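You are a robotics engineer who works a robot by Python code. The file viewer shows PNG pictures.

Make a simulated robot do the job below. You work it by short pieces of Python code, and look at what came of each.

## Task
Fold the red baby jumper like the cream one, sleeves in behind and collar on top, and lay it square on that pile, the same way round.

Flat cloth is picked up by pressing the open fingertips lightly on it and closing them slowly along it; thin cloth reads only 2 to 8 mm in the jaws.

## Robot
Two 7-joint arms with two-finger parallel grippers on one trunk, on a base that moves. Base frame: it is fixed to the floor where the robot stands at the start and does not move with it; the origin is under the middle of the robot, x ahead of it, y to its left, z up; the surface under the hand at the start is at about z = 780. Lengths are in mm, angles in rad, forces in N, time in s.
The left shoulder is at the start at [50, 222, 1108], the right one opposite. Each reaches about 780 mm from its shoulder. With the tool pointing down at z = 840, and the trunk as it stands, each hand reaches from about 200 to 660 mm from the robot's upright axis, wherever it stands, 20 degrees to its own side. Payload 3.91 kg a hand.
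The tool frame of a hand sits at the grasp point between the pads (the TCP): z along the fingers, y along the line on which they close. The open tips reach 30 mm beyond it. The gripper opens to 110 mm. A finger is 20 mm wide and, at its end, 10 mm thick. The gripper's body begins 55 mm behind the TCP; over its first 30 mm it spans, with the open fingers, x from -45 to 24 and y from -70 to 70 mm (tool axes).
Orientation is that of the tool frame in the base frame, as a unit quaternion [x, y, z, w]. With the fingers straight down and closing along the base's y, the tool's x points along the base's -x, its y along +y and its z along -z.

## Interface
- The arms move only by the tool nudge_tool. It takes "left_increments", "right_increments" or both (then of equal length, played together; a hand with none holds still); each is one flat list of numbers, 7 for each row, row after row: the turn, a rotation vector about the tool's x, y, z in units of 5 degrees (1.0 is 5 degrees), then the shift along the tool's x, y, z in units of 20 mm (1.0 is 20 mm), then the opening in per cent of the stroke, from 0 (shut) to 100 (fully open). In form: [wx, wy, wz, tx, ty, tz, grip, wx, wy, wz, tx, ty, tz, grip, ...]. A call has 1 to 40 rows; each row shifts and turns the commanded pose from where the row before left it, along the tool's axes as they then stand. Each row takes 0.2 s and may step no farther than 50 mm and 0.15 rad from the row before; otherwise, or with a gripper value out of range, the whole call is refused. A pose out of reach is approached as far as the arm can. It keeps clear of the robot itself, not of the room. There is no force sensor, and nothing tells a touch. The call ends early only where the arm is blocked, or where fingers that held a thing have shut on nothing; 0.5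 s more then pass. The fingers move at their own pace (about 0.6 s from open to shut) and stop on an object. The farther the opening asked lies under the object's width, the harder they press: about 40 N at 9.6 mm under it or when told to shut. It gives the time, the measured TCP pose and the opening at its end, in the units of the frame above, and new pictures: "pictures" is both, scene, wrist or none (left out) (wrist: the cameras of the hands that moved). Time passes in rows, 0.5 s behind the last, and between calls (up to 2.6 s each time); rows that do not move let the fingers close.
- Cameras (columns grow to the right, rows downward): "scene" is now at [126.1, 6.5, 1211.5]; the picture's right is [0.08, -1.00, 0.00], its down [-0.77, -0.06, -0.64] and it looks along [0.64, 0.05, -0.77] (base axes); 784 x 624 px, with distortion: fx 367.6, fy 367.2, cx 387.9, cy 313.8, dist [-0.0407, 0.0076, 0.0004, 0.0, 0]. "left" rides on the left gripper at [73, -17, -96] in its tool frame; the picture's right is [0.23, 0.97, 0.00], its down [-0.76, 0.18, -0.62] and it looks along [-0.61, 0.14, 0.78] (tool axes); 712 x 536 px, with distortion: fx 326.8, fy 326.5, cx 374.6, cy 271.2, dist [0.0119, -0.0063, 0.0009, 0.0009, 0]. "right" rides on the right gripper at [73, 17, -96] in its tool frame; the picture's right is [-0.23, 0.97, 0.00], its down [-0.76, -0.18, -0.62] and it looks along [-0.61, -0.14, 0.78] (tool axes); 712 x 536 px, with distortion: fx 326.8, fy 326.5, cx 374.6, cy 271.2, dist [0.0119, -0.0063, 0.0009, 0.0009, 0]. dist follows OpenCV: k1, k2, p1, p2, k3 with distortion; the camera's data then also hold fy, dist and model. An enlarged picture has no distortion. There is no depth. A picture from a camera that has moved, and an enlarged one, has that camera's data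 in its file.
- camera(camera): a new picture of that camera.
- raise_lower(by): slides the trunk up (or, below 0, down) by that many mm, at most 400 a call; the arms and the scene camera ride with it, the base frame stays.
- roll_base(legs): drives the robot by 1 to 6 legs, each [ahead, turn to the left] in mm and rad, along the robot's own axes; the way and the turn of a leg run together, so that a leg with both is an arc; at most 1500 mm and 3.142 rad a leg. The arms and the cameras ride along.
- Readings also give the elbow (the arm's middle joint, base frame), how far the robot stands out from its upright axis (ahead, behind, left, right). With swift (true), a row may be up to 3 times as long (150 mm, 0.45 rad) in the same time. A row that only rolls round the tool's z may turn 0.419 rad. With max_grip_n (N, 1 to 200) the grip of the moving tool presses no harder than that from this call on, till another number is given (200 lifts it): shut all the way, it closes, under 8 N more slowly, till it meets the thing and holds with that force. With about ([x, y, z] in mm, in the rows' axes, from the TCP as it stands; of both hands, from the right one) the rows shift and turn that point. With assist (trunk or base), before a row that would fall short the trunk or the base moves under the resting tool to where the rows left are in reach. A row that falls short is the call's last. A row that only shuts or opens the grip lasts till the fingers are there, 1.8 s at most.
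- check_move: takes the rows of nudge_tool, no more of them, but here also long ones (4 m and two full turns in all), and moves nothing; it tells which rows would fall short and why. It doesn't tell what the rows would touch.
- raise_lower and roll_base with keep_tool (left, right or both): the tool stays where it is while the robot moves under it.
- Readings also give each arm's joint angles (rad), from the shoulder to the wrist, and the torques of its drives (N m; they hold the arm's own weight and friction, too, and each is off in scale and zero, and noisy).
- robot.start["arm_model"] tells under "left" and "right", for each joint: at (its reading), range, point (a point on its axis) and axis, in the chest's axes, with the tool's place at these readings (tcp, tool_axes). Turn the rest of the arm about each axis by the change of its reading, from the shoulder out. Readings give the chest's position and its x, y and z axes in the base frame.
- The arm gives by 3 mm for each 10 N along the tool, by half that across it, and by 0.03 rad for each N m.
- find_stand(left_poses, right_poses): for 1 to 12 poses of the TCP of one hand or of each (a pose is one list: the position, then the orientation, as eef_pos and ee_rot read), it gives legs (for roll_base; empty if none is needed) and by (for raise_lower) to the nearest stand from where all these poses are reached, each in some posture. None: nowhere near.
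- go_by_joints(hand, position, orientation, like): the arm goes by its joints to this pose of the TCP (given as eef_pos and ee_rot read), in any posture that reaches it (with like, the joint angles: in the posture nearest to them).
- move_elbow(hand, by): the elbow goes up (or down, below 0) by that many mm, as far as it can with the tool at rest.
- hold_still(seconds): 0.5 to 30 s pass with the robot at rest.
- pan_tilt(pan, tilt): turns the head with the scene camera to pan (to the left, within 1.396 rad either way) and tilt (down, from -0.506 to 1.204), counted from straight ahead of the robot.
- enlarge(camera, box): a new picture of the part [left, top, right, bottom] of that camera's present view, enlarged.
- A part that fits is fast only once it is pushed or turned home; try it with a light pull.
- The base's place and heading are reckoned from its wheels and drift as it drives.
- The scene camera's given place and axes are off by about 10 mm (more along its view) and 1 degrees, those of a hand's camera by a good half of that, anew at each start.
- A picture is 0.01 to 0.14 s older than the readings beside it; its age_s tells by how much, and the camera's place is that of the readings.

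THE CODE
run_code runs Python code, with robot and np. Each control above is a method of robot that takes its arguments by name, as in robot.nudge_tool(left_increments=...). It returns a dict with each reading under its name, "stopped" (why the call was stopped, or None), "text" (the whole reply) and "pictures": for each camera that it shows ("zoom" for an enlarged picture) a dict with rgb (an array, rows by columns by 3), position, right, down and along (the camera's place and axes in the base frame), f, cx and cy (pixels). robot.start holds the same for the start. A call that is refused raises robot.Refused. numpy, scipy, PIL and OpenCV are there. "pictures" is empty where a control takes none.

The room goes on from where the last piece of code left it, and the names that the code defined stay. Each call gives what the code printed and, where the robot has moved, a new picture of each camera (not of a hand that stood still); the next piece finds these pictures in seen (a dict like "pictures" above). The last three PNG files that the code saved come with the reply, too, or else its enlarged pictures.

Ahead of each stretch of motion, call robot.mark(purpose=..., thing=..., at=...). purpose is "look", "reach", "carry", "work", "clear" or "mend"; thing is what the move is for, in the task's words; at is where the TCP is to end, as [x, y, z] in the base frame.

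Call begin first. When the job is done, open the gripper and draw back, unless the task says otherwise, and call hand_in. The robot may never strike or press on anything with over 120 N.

Request:
begin()

```text
The code runs in /workdir/runs/start0.
clock: 0.0
left_eef_pos: [350.6, 200.1, 1110.0]
left_ee_rot: [-0.001, 1.0, 0.0, 0.0]
left_opening: 109.9
left_joint angles: [2.358, 0.881, -1.838, 1.969, -0.984, 1.71, -2.079]
left_joint torques: [8.99, -2.99, 4.05, -3.31, 0.02, 0.0, -0.04]
left_elbow: [198.0, 440.0, 1249.0]
right_eef_pos: [321.1, -115.1, 1031.9]
right_ee_rot: [0.0, 1.0, 0.001, 0.0]
right_opening: 109.9
right_joint angles: [1.868, 0.696, -1.461, 2.154, -1.213, 1.689, -1.649]
right_joint torques: [8.27, -0.24, 6.51, -1.85, -0.05, -0.02, 0.07]
right_elbow: [280.0, -398.0, 1180.0]
trunk travel left (down, up): [-350.0, 133.0]
robot x, y, heading: [-1.0, -3.4, -0.002]
stands out: [400.0, 290.0, 510.0, 460.0]
chest position: [-0.0, -0.0, 1107.9]
chest axes: [[1.0, 0.0, 0.0], [0.0, 1.0, 0.0], [0.0, 0.0, 1.0]]
head pan, tilt: [0.077, 0.878]
at 0 s; pictures: scene, right, left
```

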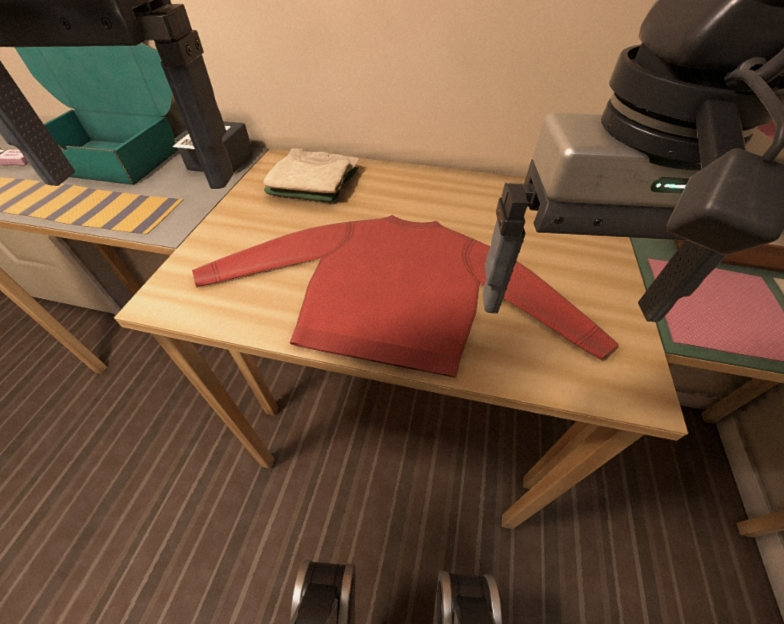

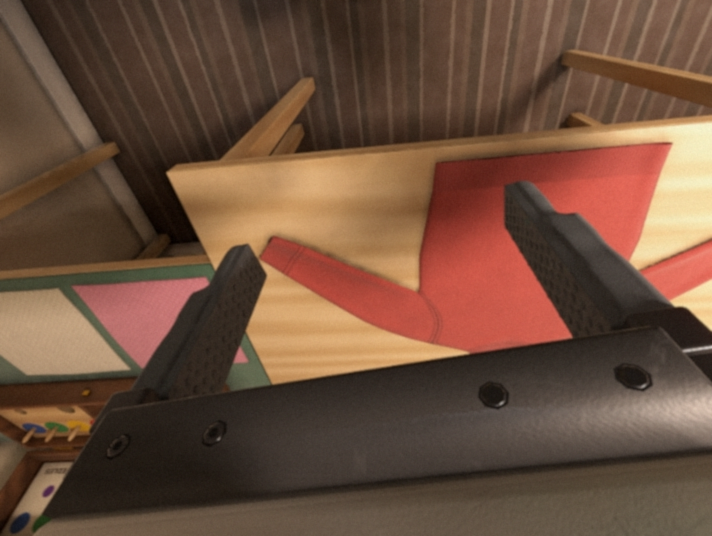

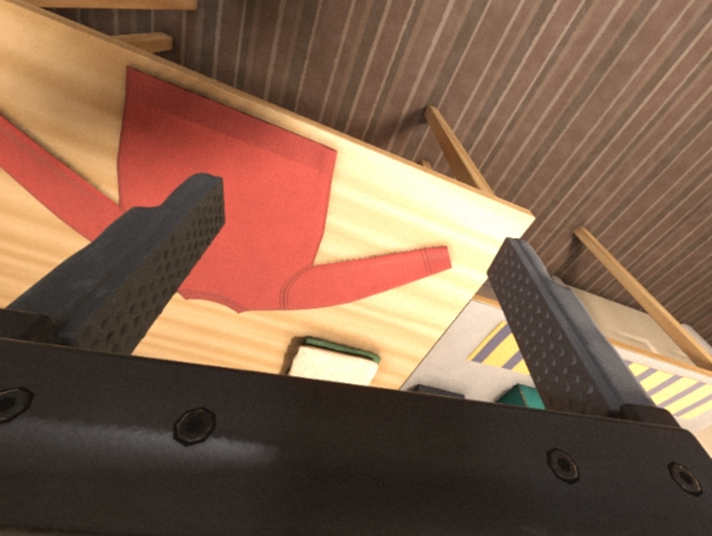

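```python
import numpy as np, cv2, json
from PIL import Image
print(robot.start.keys())
for k,v in robot.start['pictures'].items():
    print(k,{a:(b if a!='rgb' else b.shape) for a,b in v.items()})
print(robot.start['arm_model'])
z1=robot.enlarge(camera='scene',box=[250,130,380,220])
z2=robot.enlarge(camera='scene',box=[310,180,490,310])
z3=robot.enlarge(camera='scene',box=[170,190,640,400])
print({a:(b if a!='rgb' else b.shape) for a,b in z1['pictures']['zoom'].items()})
```

```text
dict_keys(['stopped', 'text', 'clock', 'left_eef_pos', 'left_ee_rot', 'left_opening', 'left_joint angles', 'left_joint torques', 'left_elbow', 'right_eef_pos', 'right_ee_rot', 'right_opening', 'right_joint angles', 'right_joint torques', 'right_elbow', 'trunk travel left (down, up)', 'robot x, y, heading', 'stands out', 'chest position', 'chest axes', 'head pan, tilt', 'pictures', 'arm_model'])
scene {'position': array([ 126.1,    6.5, 1211.5]), 'right': array([ 0.0759, -0.9971,  0.    ]), 'down': array([-0.7671, -0.0584, -0.6389]), 'along': array([ 0.637 ,  0.0485, -0.7693]), 'f': 367.6, 'cx': 387.9, 'cy': 313.8, 'fy': 367.2, 'dist': array([-0.0407,  0.0076,  0.0004,  0.    ,  0.    ]), 'model': 'radial', 'age_s': 0.025, 'rgb': (624, 784, 3)}
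right {'position': array([ 249.3,  -98. , 1126.9]), 'right': array([ 2.276e-01,  9.738e-01, -8.000e-04]), 'down': array([ 0.7622, -0.1776,  0.6225]), 'along': array([ 0.606 , -0.1422, -0.7827]), 'f': 326.8, 'cx': 374.6, 'cy': 271.2, 'fy': 326.5, 'dist': array([ 0.0119, -0.0063,  0.0009,  0.0009,  0.    ]), 'model': 'radial', 'age_s': 0.034, 'rgb': (536, 712, 3)}
left {'position': array([ 278.3,  183. , 1205.4]), 'right': array([-0.2284,  0.9735, -0.002 ]), 'down': array([0.7626, 0.1802, 0.6213]), 'along': array([ 0.6053,  0.1403, -0.7836]), 'f': 326.8, 'cx': 374.6, 'cy': 271.2, 'fy': 326.5, 'dist': array([ 0.0119, -0.0063,  0.0009,  0.0009,  0.    ]), 'model': 'radial', 'age_s': 0.019, 'rgb': (536, 712, 3)}
{'left': {'at': [2.35811, 0.88157, -1.83801, 1.96838, -0.98384, 1.71112, -2.07886], 'range': [[-1.15192, 2.96706], [-0.40143, 2.56563], [-2.56563, 2.56563], [0.03491, 2.51327], [-2.86234, 2.86234], [-2.00713, 2.00713], [-3.00197, 3.00197]], 'point': [[50.0, 157.8, 0.0], [50.0, 222.2, 0.0], [90.1, 291.1, 40.2], [197.8, 439.7, 140.9], [256.1, 369.5, 164.8], [350.7, 200.2, 192.2], [350.6, 200.2, 137.2]], 'axis': [[0.0, -1.0, 0.0], [-0.7085, 0.0, 0.7057], [-0.4488, -0.7718, -0.4506], [0.5396, 0.1679, -0.825], [-0.483, 0.8643, -0.1401], [0.873, 0.4877, -0.0011], [0.0008, 0.0007, 1.0]], 'slides': [False, False, False, False, False, False, False], 'tcp': [350.5, 200.1, 2.2], 'tool_axes': [[-1.0, -0.0013, 0.0008], [-0.0013, 1.0, -0.0007], [-0.0008, -0.0007, -1.0]]}, 'right': {'at': [1.8675, 0.69708, -1.46084, 2.15391, -1.21265, 1.68983, -1.65021], 'range': [[-1.15192, 2.96706], [-0.40143, 2.56563], [-2.56563, 2.56563], [0.03491, 2.51327], [-2.86234, 2.86234], [-2.00713, 2.00713], [-3.00197, 3.00197]], 'point': [[50.0, -157.8, 0.0], [50.0, -222.2, 0.0], [115.5, -279.6, 20.0],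 [279.8, -398.1, 72.5], [305.6, -309.2, 90.5], [321.1, -115.4, 114.0], [321.1, -115.3, 59.0]], 'axis': [[0.0, -1.0, 0.0], [0.2923, 0.0, -0.9563], [0.7332, -0.642, 0.2241], [-0.358, -0.0842, 0.9299], [0.0789, 0.9896, 0.12], [-0.9968, 0.0794, 0.0003], [-0.0002, 0.0012, -1.0]], 'slides': [False, False, False, False, False, False, False], 'tcp': [321.0, -115.1, -76.0], 'tool_axes': [[-1.0, 0.0002, 0.0002], [0.0002, 1.0, 0.0012], [-0.0002, 0.0012, -1.0]]}}
{'position': array([ 126.1,    6.5, 1211.5]), 'right': array([ 0.0759, -0.9971,  0.    ]), 'down': array([-0.7671, -0.0584, -0.6389]), 'along': array([ 0.637 ,  0.0485, -0.7693]), 'f': 2181.2, 'cx': 831.0, 'cy': 1148.9, 'age_s': 0.025, 'rgb': (630, 784, 3)}
at 0 s; pictures: 002_zoom.png, 003_zoom.png, 004_zoom.png
```

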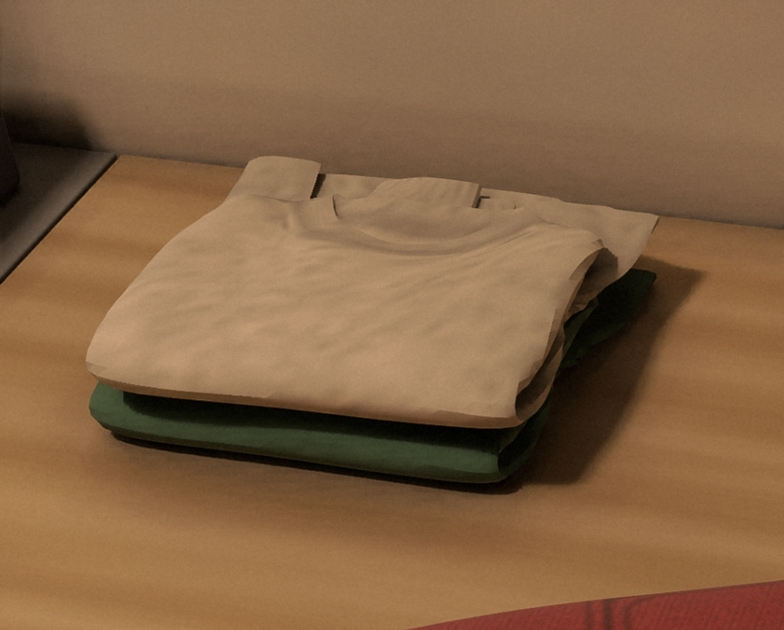

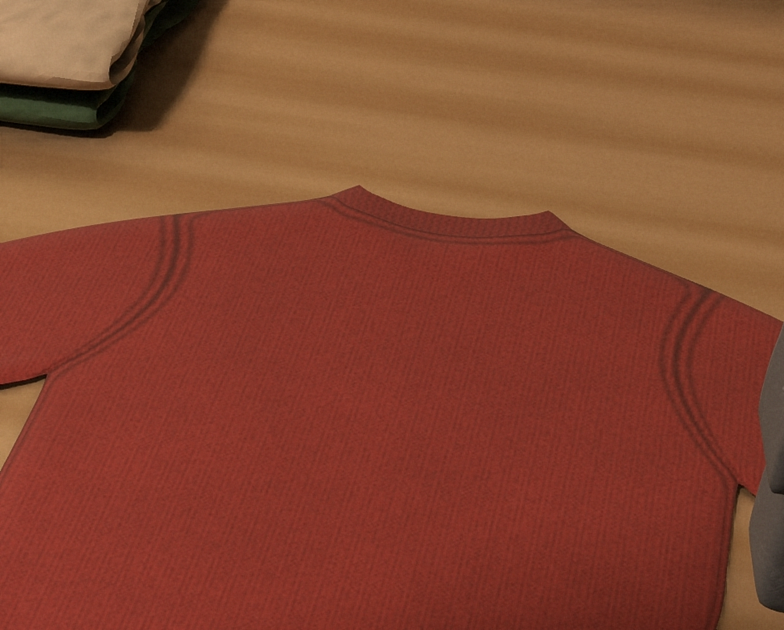

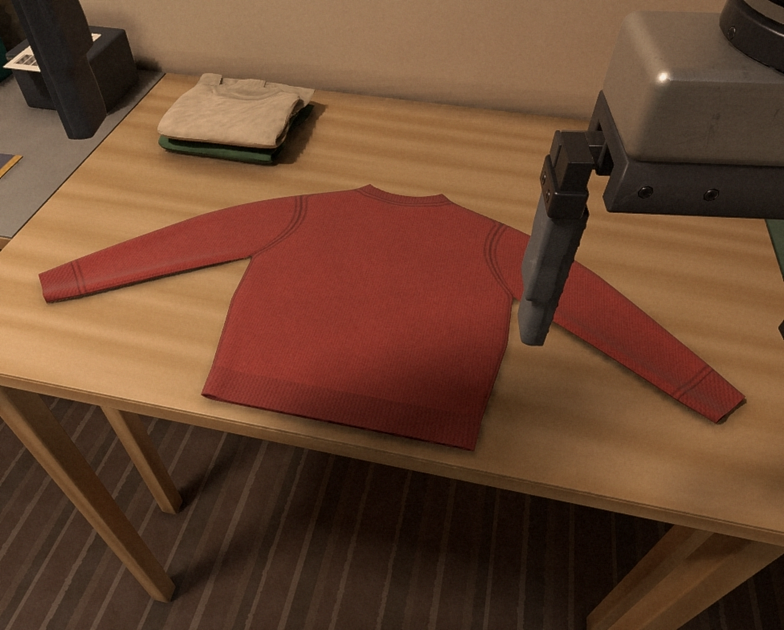

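```python
from scipy.spatial.transform import Rotation as R
from scipy.optimize import least_squares
def proj(c,P):
    P=np.asarray(P,float); d=P-c['position']
    x=d@c['right']/(d@c['along']); y=d@c['down']/(d@c['along'])
    if 'dist' in c:
        k1,k2,p1,p2,k3=c['dist']; r2=x*x+y*y; g=1+k1*r2+k2*r2**2+k3*r2**3
        x,y=x*g+2*p1*x*y+p2*(r2+2*x*x), y*g+p1*(r2+2*y*y)+2*p2*x*y
    return np.stack([c['f']*x+c['cx'],c.get('fy',c['f'])*y+c['cy']],-1)
def ray(c,uv):
    K=np.array([[c['f'],0,c['cx']],[0,c.get('fy',c['f']),c['cy']],[0,0,1]])
    p=cv2.undistortPoints(np.array([[uv]],float),K,np.array(c.get('dist',np.zeros(5)),float))[0,0]
    d=c['along']+p[0]*c['right']+p[1]*c['down']; return d/np.linalg.norm(d)
def onz(c,uv,z):
    d=ray(c,uv); return c['position']+d*(z-c['position'][2])/d[2]
def tri(obs):
    A=np.zeros((3,3));b=np.zeros(3)
    for c,uv in obs:
        d=ray(c,uv);M=np.eye(3)-np.outer(d,d);A+=M;b+=M@c['position']
    P=np.linalg.solve(A,b)
    return P.round(1),[np.round(proj(c,P)-uv,1).tolist() for c,uv in obs]
def top(c,z,xr,yr,s=1.0,name=None,grid=50,gain=1.0):
    xs=np.arange(xr[1],xr[0],-1/s); ys=np.arange(yr[1],yr[0],-1/s)
    X,Y=np.meshgrid(xs,ys,indexing='ij'); P=np.stack([X,Y,np.full_like(X,z)],-1)
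    uv=proj(c,P).astype(np.float32)
    bad=((P-c['position'])@c['along'])<=0; uv[bad]=-10
    im=cv2.remap(np.ascontiguousarray(c['rgb']),uv[...,0],uv[...,1],cv2.INTER_CUBIC)
    im=np.clip(im.astype(float)*gain,0,255).astype(np.uint8)
    if grid:
        ov=im.copy()
        for x in range(int(np.ceil(xr[0]/grid)*grid),xr[1]+1,grid):
            r=int(round((xr[1]-x)*s)); cv2.line(ov,(0,r),(im.shape[1],r),(0,255,255),1)
        for y in range(int(np.ceil(yr[0]/grid)*grid),yr[1]+1,grid):
            q=int(round((yr[1]-y)*s)); cv2.line(ov,(q,0),(q,im.shape[0]),(0,255,255),1)
        im=cv2.addWeighted(im,0.75,ov,0.25,0)
        for x in range(int(np.ceil(xr[0]/grid)*grid),xr[1]+1,grid):
            r=int(round((xr[1]-x)*s)); cv2.putText(im,str(x),(0,r-2),0,0.4,(255,255,255),1)
        for y in range(int(np.ceil(yr[0]/grid)*grid),yr[1]+1,grid):
            q=int(round((yr[1]-y)*s)); cv2.putText(im,str(y),(q+2,12),0,0.4,(255,255,255),1)
    if name: Image.fromarray(im).save(name)
    return im
S=robot.start['pictures']; s0,r0,l0=S['scene'],S['right'],S['left']
print('hemL',tri([(s0,(291,343)),(r0,(671,143)),(l0,(336,151))]))
print('hemR',tri([(s0,(457,376)),(r0,(436,162)),(l0,(127,67))]))
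print('tabL',tri([(s0,(115,318)),(l0,(535,216))]))
print('tabR',tri([(s0,(687,433)),(r0,(167,173))]))
print('cuffL',tri([(s0,(196,287)),(l0,(447,246))]))
print('cuffR',tri([(s0,(603,359)),(r0,(273,237))]))
print('collarL',tri([(s0,(392,215)),(l0,(240,312))]))
top(s0,780,(250,950),(-500,600),1.0,'a.png')
top(r0,780,(250,950),(-500,600),1.0,'b.png')
top(l0,780,(250,950),(-500,600),1.0,'c.png')
```

```text
hemL (array([420. , 167.4, 785. ]), [[0.1, -2.9], [-2.5, 0.5], [1.6, -3.1]])
hemR (array([382.1, -65.8, 789.7]), [[0.2, -3.6], [-1.8, -0.9], [2.2, -2.9]])
tabL (array([464.2, 482.1, 751.7]), [[0.2, -0.1], [0.2, -0.1]])
tabR (array([ 344.9, -389.2,  728.1]), [[-0.5, -0.0], [-0.5, -0.0]])
cuffL (array([542.2, 369.7, 756.3]), [[2.0, -1.6], [2.1, -1.6]])
cuffR (array([ 452.4, -294. ,  743.3]), [[-2.6, -1.7], [-2.9, -1.4]])
collarL (array([750.4,  43. , 778. ]), [[1.4, -3.1], [2.2, -3.1]])
at 0 s; pictures: a.png, b.png, c.png
```

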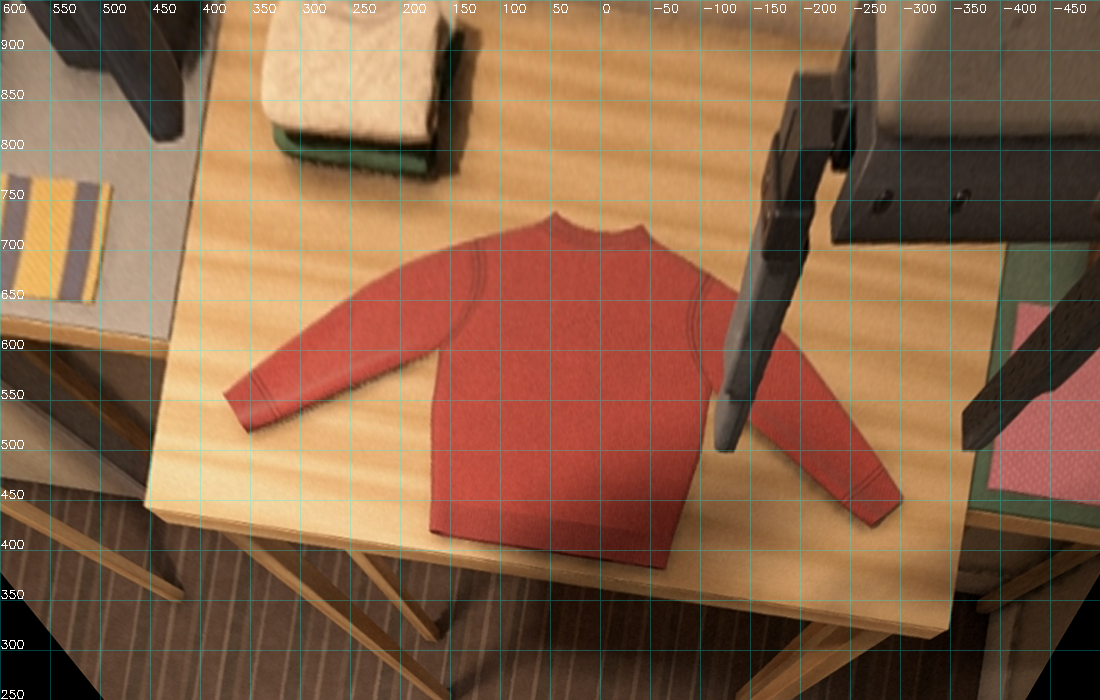

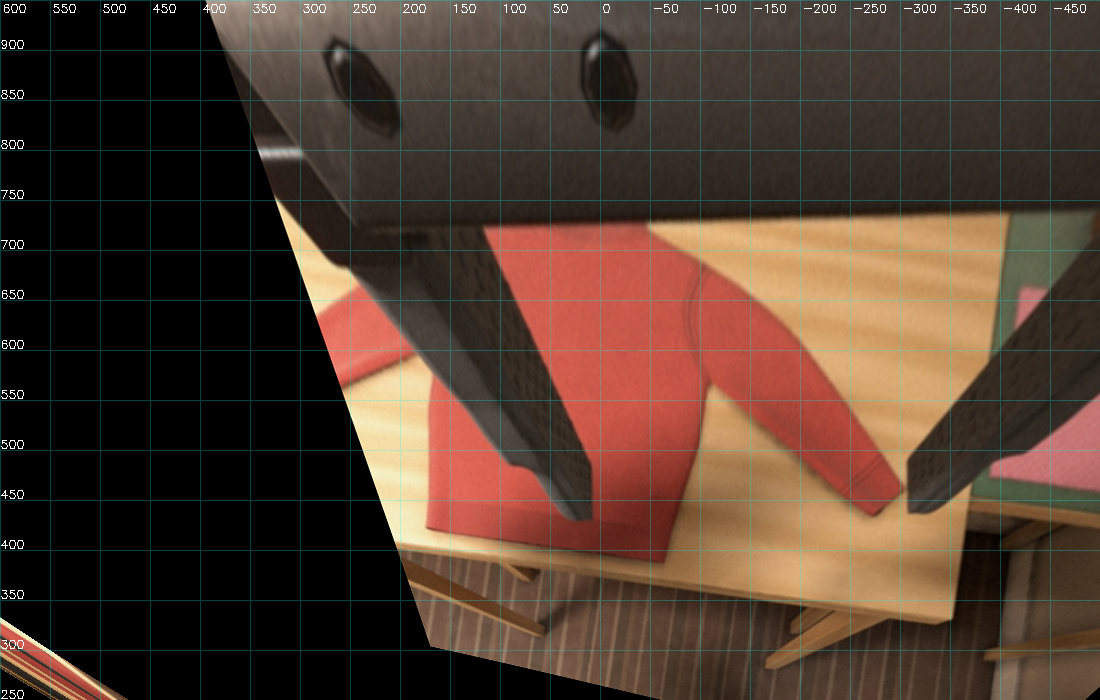

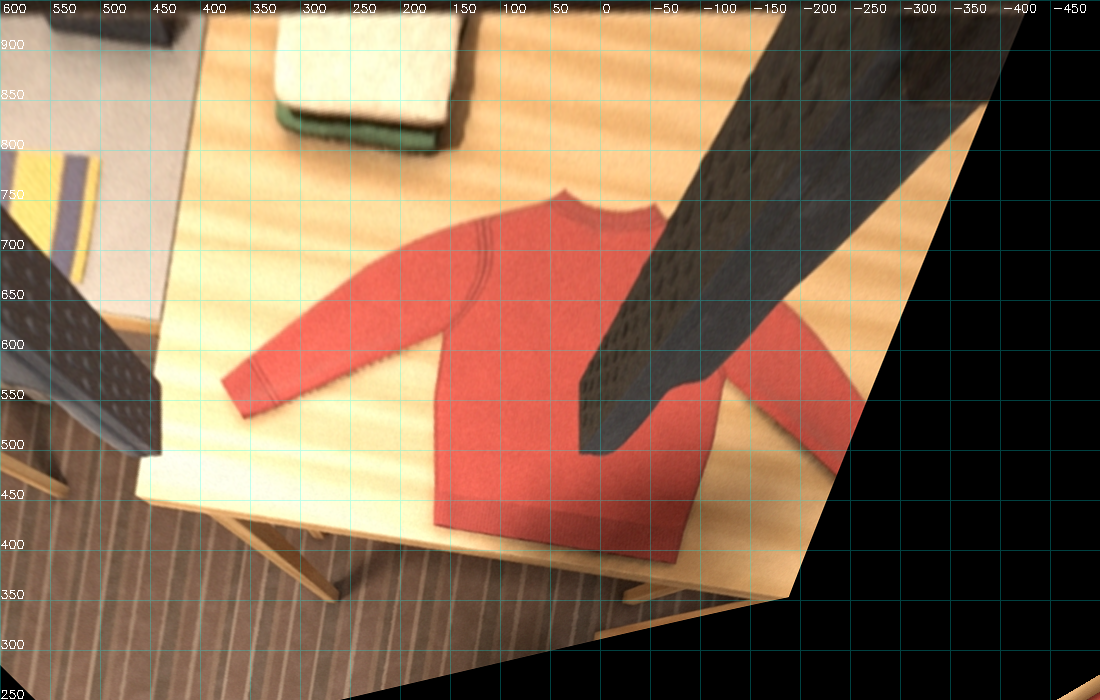

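```python
st=robot.start
def pose(r,h): return np.array(r[h+'_eef_pos'],float), R.from_quat(r[h+'_ee_rot'])
def fingerpts(r,h):
    p,Q=pose(r,h); o=r[h+'_opening']/2; out=[]
    for s in (1,-1):
        out.append(np.array([p+Q.apply(v) for v in [(10,s*o,30),(-10,s*o,30),(-10,s*(o+10),30),(10,s*(o+10),30)]]))
    return out
def zoom(cam,box): return robot.enlarge(camera=cam,box=box)['pictures']['zoom']
def drawf(c,r,hs,gain=1.6):
    im=np.clip(c['rgb'].astype(float)*gain,0,255).astype(np.uint8).copy()
    for h in hs:
        for F in fingerpts(r,h):
            uv=proj(c,F)
            cv2.polylines(im,[np.round(uv).astype(np.int32)],True,(0,255,0),1)
    return im
Z={}
ims=[]
for n,box in {'sRl':[460,265,530,335],'sRr':[620,270,690,340],'sLr':[185,140,255,210],'sLl':[20,135,90,205]}.items():
    Z[n]=zoom('scene',box); ims.append(drawf(Z[n],st,['left','right']))
    print(n,Z[n]['rgb'].shape,Z[n]['f'])
Image.fromarray(np.vstack([np.hstack(ims[:2]),np.hstack(ims[2:])])).save('a.png')
ims=[]
for n,cam,box in [('r1','right',[205,225,285,305]),('r2','right',[485,160,565,240]),('l1','left',[165,155,245,235]),('l2','left',[470,220,550,300])]:
    Z[n]=zoom(cam,box); ims.append(drawf(Z[n],st,[cam],1.3))
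    print(n,Z[n]['rgb'].shape,Z[n]['f'])
Image.fromarray(np.vstack([np.hstack(ims[:2]),np.hstack(ims[2:])])).save('b.png')
```

```text
sRl (630, 784, 3) 3281.6
sRr (630, 784, 3) 3218.6
sLr (630, 784, 3) 3180.4
sLl (630, 784, 3) 3096.1
r1 (539, 712, 3) 2200.2
r2 (539, 712, 3) 2205.0
l1 (539, 712, 3) 2202.5
l2 (539, 712, 3) 2202.5
at 0 s; pictures: a.png, b.png
```

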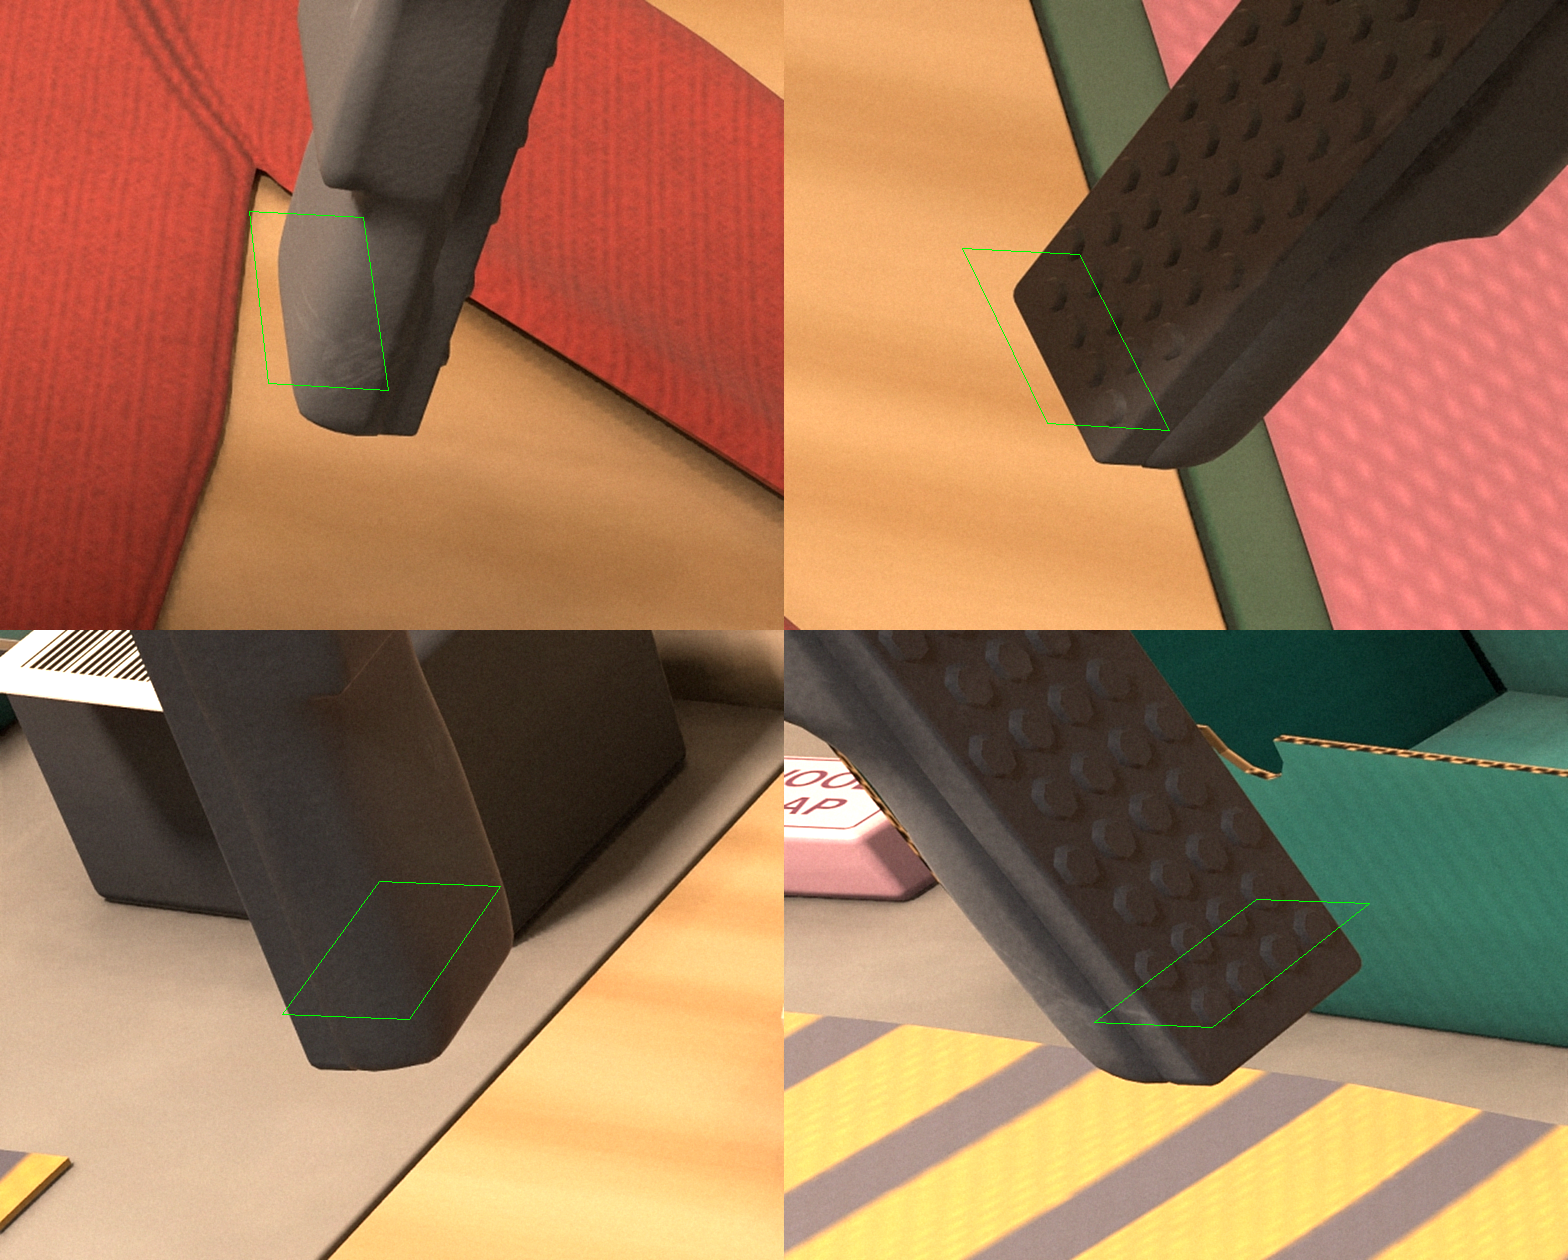

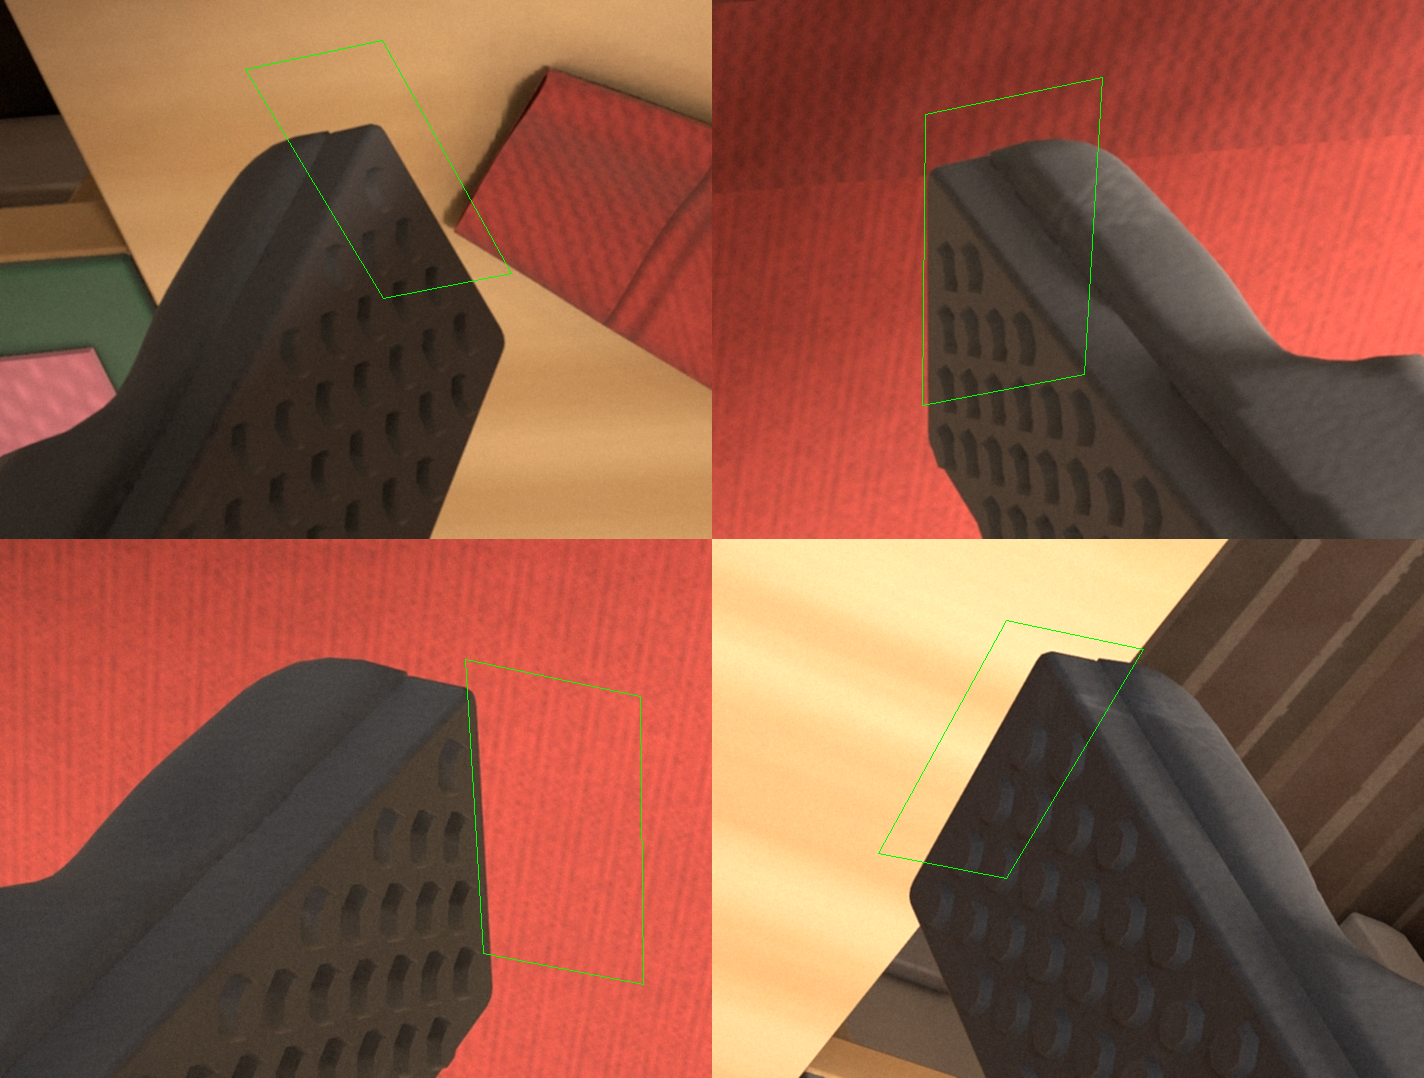

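```python
feat={'hemL':dict(scene=(291,343),right=(671,143),left=(336,151)),
'hemR':dict(scene=(457,376),right=(436,162),left=(127,67)),
'cuffL1':dict(scene=(196,287),left=(447,246)),
'cuffL2':dict(scene=(192,270),left=(451,267)),
'cuffR1':dict(scene=(603,359),right=(273,237)),
'cuffR2':dict(scene=(618,345),right=(260,258)),
'pitL':dict(scene=(321,259),left=(313,265)),
'pitR':dict(scene=(478,286),right=(418,292),left=(119,206)),
'colL':dict(scene=(392,215),left=(240,312)),
'colR':dict(scene=(437,221),left=(186,299)),
'tabL':dict(scene=(115,318),left=(535,216)),
'tabR':dict(scene=(687,433),right=(167,173))}
tiles=[];keys=[];ZF={}
for n,d in feat.items():
    for cam,uv in d.items():
        z=zoom(cam,[uv[0]-30,uv[1]-24,uv[0]+30,uv[1]+24])
        P=S[cam]['position']+500*ray(S[cam],uv); q=np.round(proj(z,P)).astype(int)
        h=100; pad=cv2.copyMakeBorder(z['rgb'],h,h,h,h,cv2.BORDER_CONSTANT)
        t=pad[q[1]:q[1]+2*h,q[0]:q[0]+2*h].copy()
        t=np.clip(t*1.3,0,255).astype(np.uint8)
        cv2.putText(t,n+' '+cam,(2,12),0,0.45,(255,255,255),1); cv2.rectangle(t,(0,0),(199,199),(0,0,0),1)
        ZF[(n,cam)]=(z,q-h,len(tiles)); tiles.append(t)
while len(tiles)%7: tiles.append(np.zeros_like(tiles[0]))
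Image.fromarray(np.vstack([np.hstack(tiles[i:i+7]) for i in range(0,len(tiles),7)])).save('a.png')
```

```text
at 0 s; pictures: a.png
```

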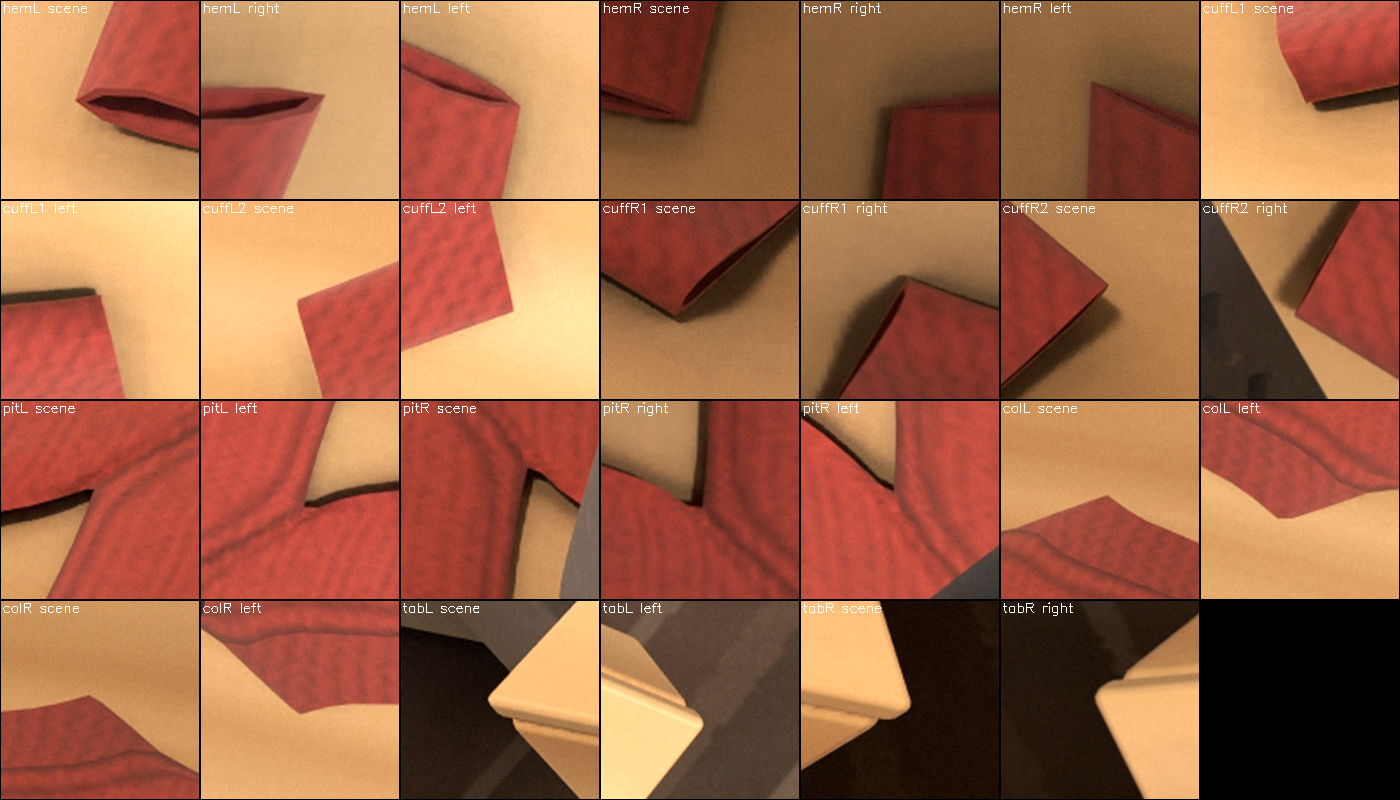

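```python
pts=[(76,100),(325,96),(520,105),(690,122),(891,108),(1091,82),(1307,103),
(101,295),(297,301),(513,311),(679,315),(907,277),(1108,286),(1296,314),
(94,490),(305,507),(527,468),(703,507),(894,491),(1107,495),(1281,519),
(89,695),(299,714),(489,699),(703,724),(910,703),(1095,697)]
def cdir(z,uv):
    return np.array([(uv[0]-z['cx'])/z['f'],(uv[1]-z['cy'])/z['f']])
obs=[]
for (n,cam),(z,o,i) in ZF.items():
    uv=np.array(pts[i])-[200*(i%7),200*(i//7)]+o
    obs.append((n,cam,cdir(z,uv)))
fo=[]
def fp(h,sx,sy):
    p,Q=pose(st,h); return p+Q.apply([10*sx,sy*st[h+'_opening']/2,30])
for zn,cam,h,sx,sy,uv in [('sRl','scene','right',1,1,(418,436)),('sRr','scene','right',1,-1,(312,463)),('sRr','scene','right',-1,-1,(228,292)),
 ('sLr','scene','left',1,-1,(311,438)),('sLl','scene','left',1,1,(431,456)),('sLl','scene','left',-1,1,(580,337)),
 ('r1','right','right',1,-1,(378,122)),('r1','right','right',-1,-1,(507,343)),('r2','right','right',1,1,(218,170)),('r2','right','right',-1,1,(216,440)),
 ('l1','left','left',1,-1,(474,150)),('l1','left','left',-1,-1,(493,458)),('l2','left','left',1,1,(333,111)),('l2','left','left',-1,1,(195,354))]:
    fo.append((cam,fp(h,sx,sy),cdir(Z[zn],uv)))
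cams=['scene','right','left']; names=list(feat)
def corr(c,d):
    c=dict(c); M=np.array([c['right'],c['down'],c['along']]).T
    c['position']=c['position']+M@d[:3]; M2=M@R.from_rotvec(d[3:]).as_matrix()
    c['right'],c['down'],c['along']=M2.T; return c
def nd(c,P):
    d=P-c['position']; return np.array([d@c['right'],d@c['down']])/(d@c['along'])
def res(x,show=False):
    D={c:x[6*i:6*i+6] for i,c in enumerate(cams)}; C={c:corr(S[c],D[c]) for c in cams}
    zt=x[18]; Pn={n:x[19+3*i:22+3*i] for i,n in enumerate(names)}; r=[]
    for n,cam,m in obs:
        e=(nd(C[cam],Pn[n])-m)*350; r+=list(e/(0.6 if n[:3]=='tab' else 0.3))
        if show: print(n,cam,e.round(2))
    for cam,P,m in fo:
        e=(nd(C[cam],P)-m)*np.linalg.norm(P-C[cam]['position']); r+=list(e/(0.7 if cam=='scene' else 0.4))
        if show: print('f',cam,e.round(2))
    for n in names: r.append((Pn[n][2]-zt-(-1 if n[:3]=='tab' else 3))/1.5)
    for c in cams:
        k=1 if c=='scene' else .6
        r+=list(D[c][:3]/(k*np.array([7,7,14])))+list(D[c][3:]/(k*0.014))
    r.append((zt-780)/15)
    return np.array(r)
x0=np.r_[np.zeros(18),780,np.concatenate([onz(s0,feat[n]['scene'],780) for n in names])]
sol=least_squares(res,x0,x_scale='jac'); x=sol.x; res(x,True)
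cov=np.linalg.inv(sol.jac.T@sol.jac)
print('zt',x[18],np.sqrt(cov[18,18]),'cost',sol.cost)
CD={c:x[6*i:6*i+6] for i,c in enumerate(cams)}
for c in cams: print(c,CD[c][:3].round(1),np.degrees(CD[c][3:]).round(2))
PT={n:x[19+3*i:22+3*i] for i,n in enumerate(names)}
for n in names: print(n,PT[n].round(1))
```

```text
hemL scene [0.17 0.23]
hemL right [0.01 0.03]
hemL left [0.12 0.09]
hemR scene [ 0.01 -0.12]
hemR right [0.06 0.01]
hemR left [-0.03 -0.07]
cuffL1 scene [-0.07 -0.1 ]
cuffL1 left [-0.05 -0.06]
cuffL2 scene [0.27 0.14]
cuffL2 left [0.22 0.09]
cuffR1 scene [-0.03 -0.03]
cuffR1 right [-0.04 -0.02]
cuffR2 scene [-0.14  0.09]
cuffR2 right [-0.1   0.09]
pitL scene [-0.04 -0.1 ]
pitL left [-0.02 -0.07]
pitR scene [-0.06 -0.02]
pitR right [ 0.04 -0.08]
pitR left [-0.1   0.07]
colL scene [-0.05 -0.02]
colL left [-0.04 -0.01]
colR scene [ 0.03 -0.03]
colR left [ 0.03 -0.02]
tabL scene [-0.01  0.06]
tabL left [-0.01  0.04]
tabR scene [0.05 0.1 ]
tabR right [0.07 0.06]
f scene [1.07 0.35]
f scene [0.09 0.31]
f scene [-0.49 -0.4 ]
f scene [-1.02  0.22]
f scene [-0.44  0.13]
f scene [ 0.58 -0.77]
f right [-0.13 -0.42]
f right [ 0.29 -0.  ]
f right [-0.18 -0.45]
f right [0.05 0.75]
f left [ 0.14 -0.35]
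f left [0.16 0.51]
f left [-0.05 -0.48]
f left [-0.38  0.28]
zt 777.0534250479809 2.110113993862112 cost 20.553990339876442
scene [-3.9 -3.   2.5] [0.36 0.21 0.33]
right [ 0.6 -4.8  1.1] [-0.29 -0.31  1.04]
left [ 3.1 -2.8 14.2] [ 0.16 -0.02  0.16]
hemL [425.3 173.3 781.9]
hemR [387.3 -63.2 778.4]
cuffL1 [528.2 356.5 779.4]
cuffL2 [565.5 379.4 781.5]
cuffR1 [ 427.3 -268.5  780. ]
cuffR2 [ 457.2 -302.2  780.4]
pitL [612.1 163.7 779.6]
pitR [ 568.2 -111.4  779.2]
colL [750.6  45.  779.7]
colR [736.2 -41.7 780.1]
tabL [457.2 463.8 776.1]
tabR [ 327.  -348.6  776.2]
at 0 s; pictures: none, as the robot has not moved
```

```python
def fix(c,cam): return corr(c,CD[cam])
ZT=777.
s0c,l0c,r0c=fix(s0,'scene'),fix(l0,'left'),fix(r0,'right')
hemC=(PT['hemL']+PT['hemR'])/2; colC=(PT['colL']+PT['colR'])/2
print('axis',np.degrees(np.arctan2(*(colC-hemC)[[1,0]])),'pit',np.degrees(np.arctan2(-(PT['pitL']-PT['pitR'])[0],(PT['pitL']-PT['pitR'])[1])),'table',np.degrees(np.arctan2(-(PT['tabL']-PT['tabR'])[0],(PT['tabL']-PT['tabR'])[1])))
TH=np.radians(-9.1); U=np.array([np.cos(TH),np.sin(TH),0]); V=np.array([-np.sin(TH),np.cos(TH),0]); W=np.array([0,0,1.])
O=np.array([hemC[0],hemC[1],ZT])
def B(u,v,w=0): return O+u*U+v*V+w*W
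def J(P): d=np.asarray(P)-O; return np.array([d@U,d@V,d@W])
for n in names: print(n,J(PT[n]).round(1))
def topJ(c,w,ur,vr,s=1.0,name=None,grid=50,gain=1.0):
    c2=dict(c); c2['position']=J(c['position'])
    for k in ('right','down','along'): c2[k]=np.array([c[k]@U,c[k]@V,c[k]@W])
    return top(c2,w,ur,vr,s,name,grid,gain)
topJ(s0c,3,(-60,640),(-450,450),1.5,'a.png')
zp=fix(zoom('scene',[255,135,370,215]),'scene'); zl=fix(zoom('left',[275,320,395,400]),'left')
Image.fromarray(np.clip(zp['rgb']*1.5,0,255).astype(np.uint8)).save('b.png'); Image.fromarray(np.clip(zl['rgb']*0.9,0,255).astype(np.uint8)).save('c.png')
```

```text
axis -9.004168555756381 pit -9.073376741320876 table -9.103601809848433
hemL [  0.  119.8   4.9]
hemR [  -0.  -119.8    1.4]
cuffL1 [ 72.6 317.    2.4]
cuffL2 [105.9 345.4   4.5]
cuffR1 [  71.9 -316.2    3. ]
cuffR2 [ 106.8 -344.7    3.4]
pitL [186.  139.9   2.6]
pitR [ 186.1 -138.7    2.2]
colL [341.6  44.5   2.7]
colR [341.  -43.4   3.1]
tabL [-14.4 411.6  -0.9]
tabR [ -14.5 -411.1   -0.8]
at 0 s; pictures: a.png, b.png, c.png
```

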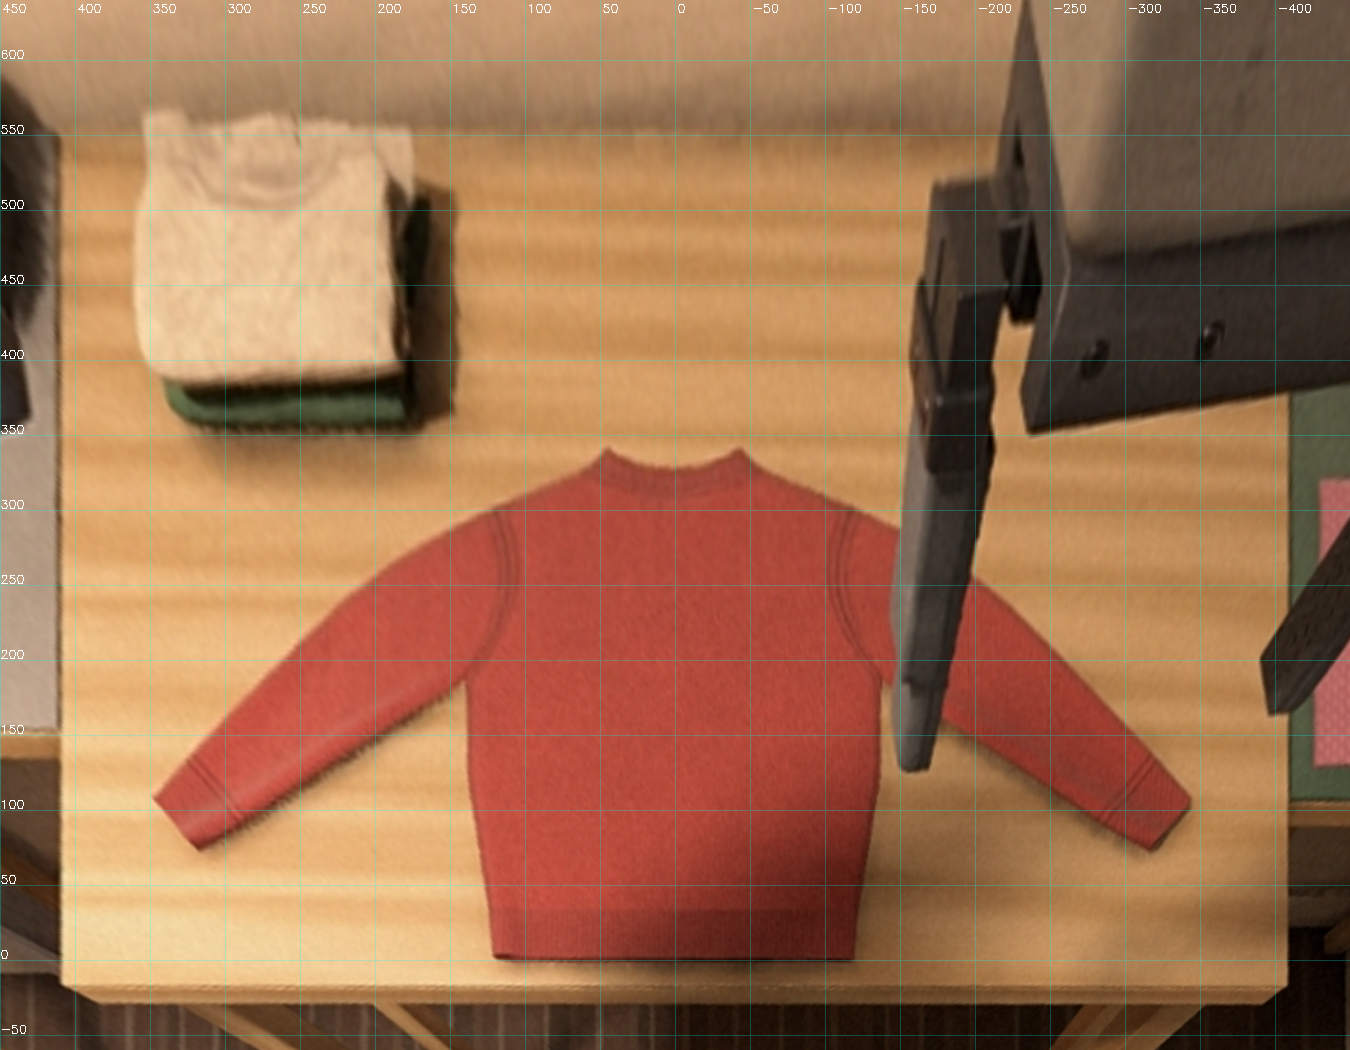

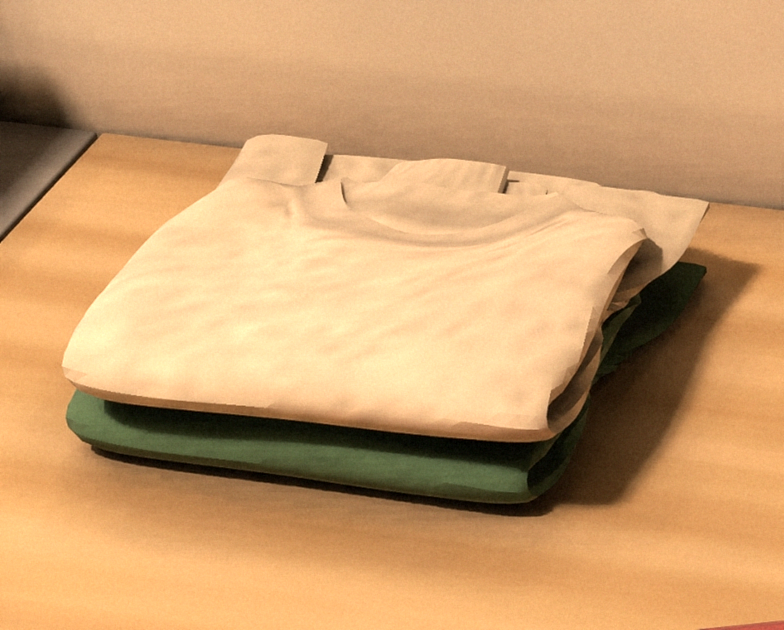

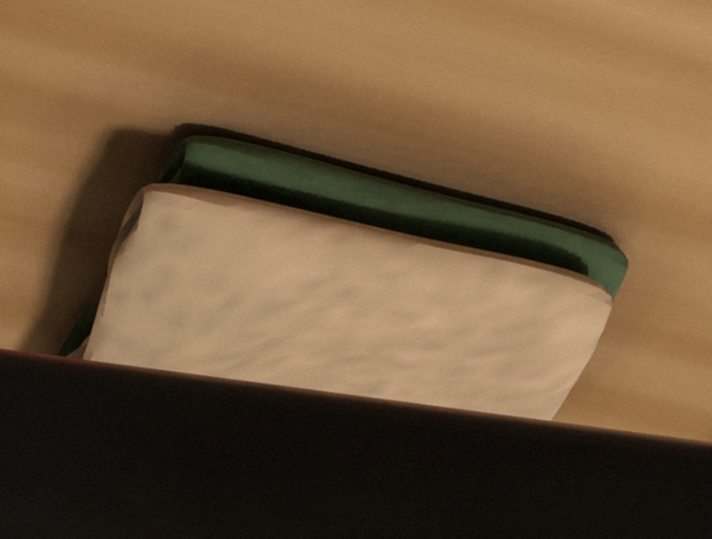

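```python
for n,a,b in [('cream R',(547,428),(146,190)),('cream L',(63,370),(612,300)),('green R',(527,490),(186,142)),('green L',(67,420),(628,262))]:
    P,e=tri([(zp,a),(zl,b)]); print(n,J(P).round(1),e)
for w in (20,25,30,35):
    print(w,[J(onz(zp,uv,ZT+w))[:2].round().tolist() for uv in [(709,202),(247,138),(640,230),(225,180),(342,181),(560,192),(547,428),(63,370)]])
print('green far right',J(onz(zp,(706,265),ZT+3)).round())
topJ(zp,30,(300,560),(140,380),4,'a.png',grid=20,gain=1.4)
```

```text
cream R [349.6 164.3  34.3] [[-0.3, 0.7], [-0.5, 0.6]]
cream L [345.1 316.7  35.6] [[-0.4, 0.6], [-0.6, 0.6]]
green R [349.9 173.3  12.1] [[-0.1, 0.1], [-0.2, 0.2]]
green L [354.  326.4  12.1] [[-0.6, 1.0], [-0.8, 0.9]]
20 [[519.0, 164.0], [527.0, 337.0], [495.0, 181.0], [496.0, 332.0], [505.0, 292.0], [514.0, 216.0], [372.0, 173.0], [369.0, 333.0]]
25 [[510.0, 161.0], [517.0, 332.0], [486.0, 178.0], [487.0, 327.0], [496.0, 288.0], [505.0, 212.0], [364.0, 170.0], [362.0, 328.0]]
30 [[500.0, 158.0], [508.0, 327.0], [477.0, 175.0], [478.0, 322.0], [486.0, 283.0], [496.0, 209.0], [357.0, 167.0], [354.0, 322.0]]
35 [[491.0, 155.0], [498.0, 322.0], [468.0, 172.0], [469.0, 317.0], [477.0, 279.0], [486.0, 205.0], [349.0, 164.0], [346.0, 317.0]]
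green far right [508. 163.   3.]
at 0 s; pictures: a.png
```

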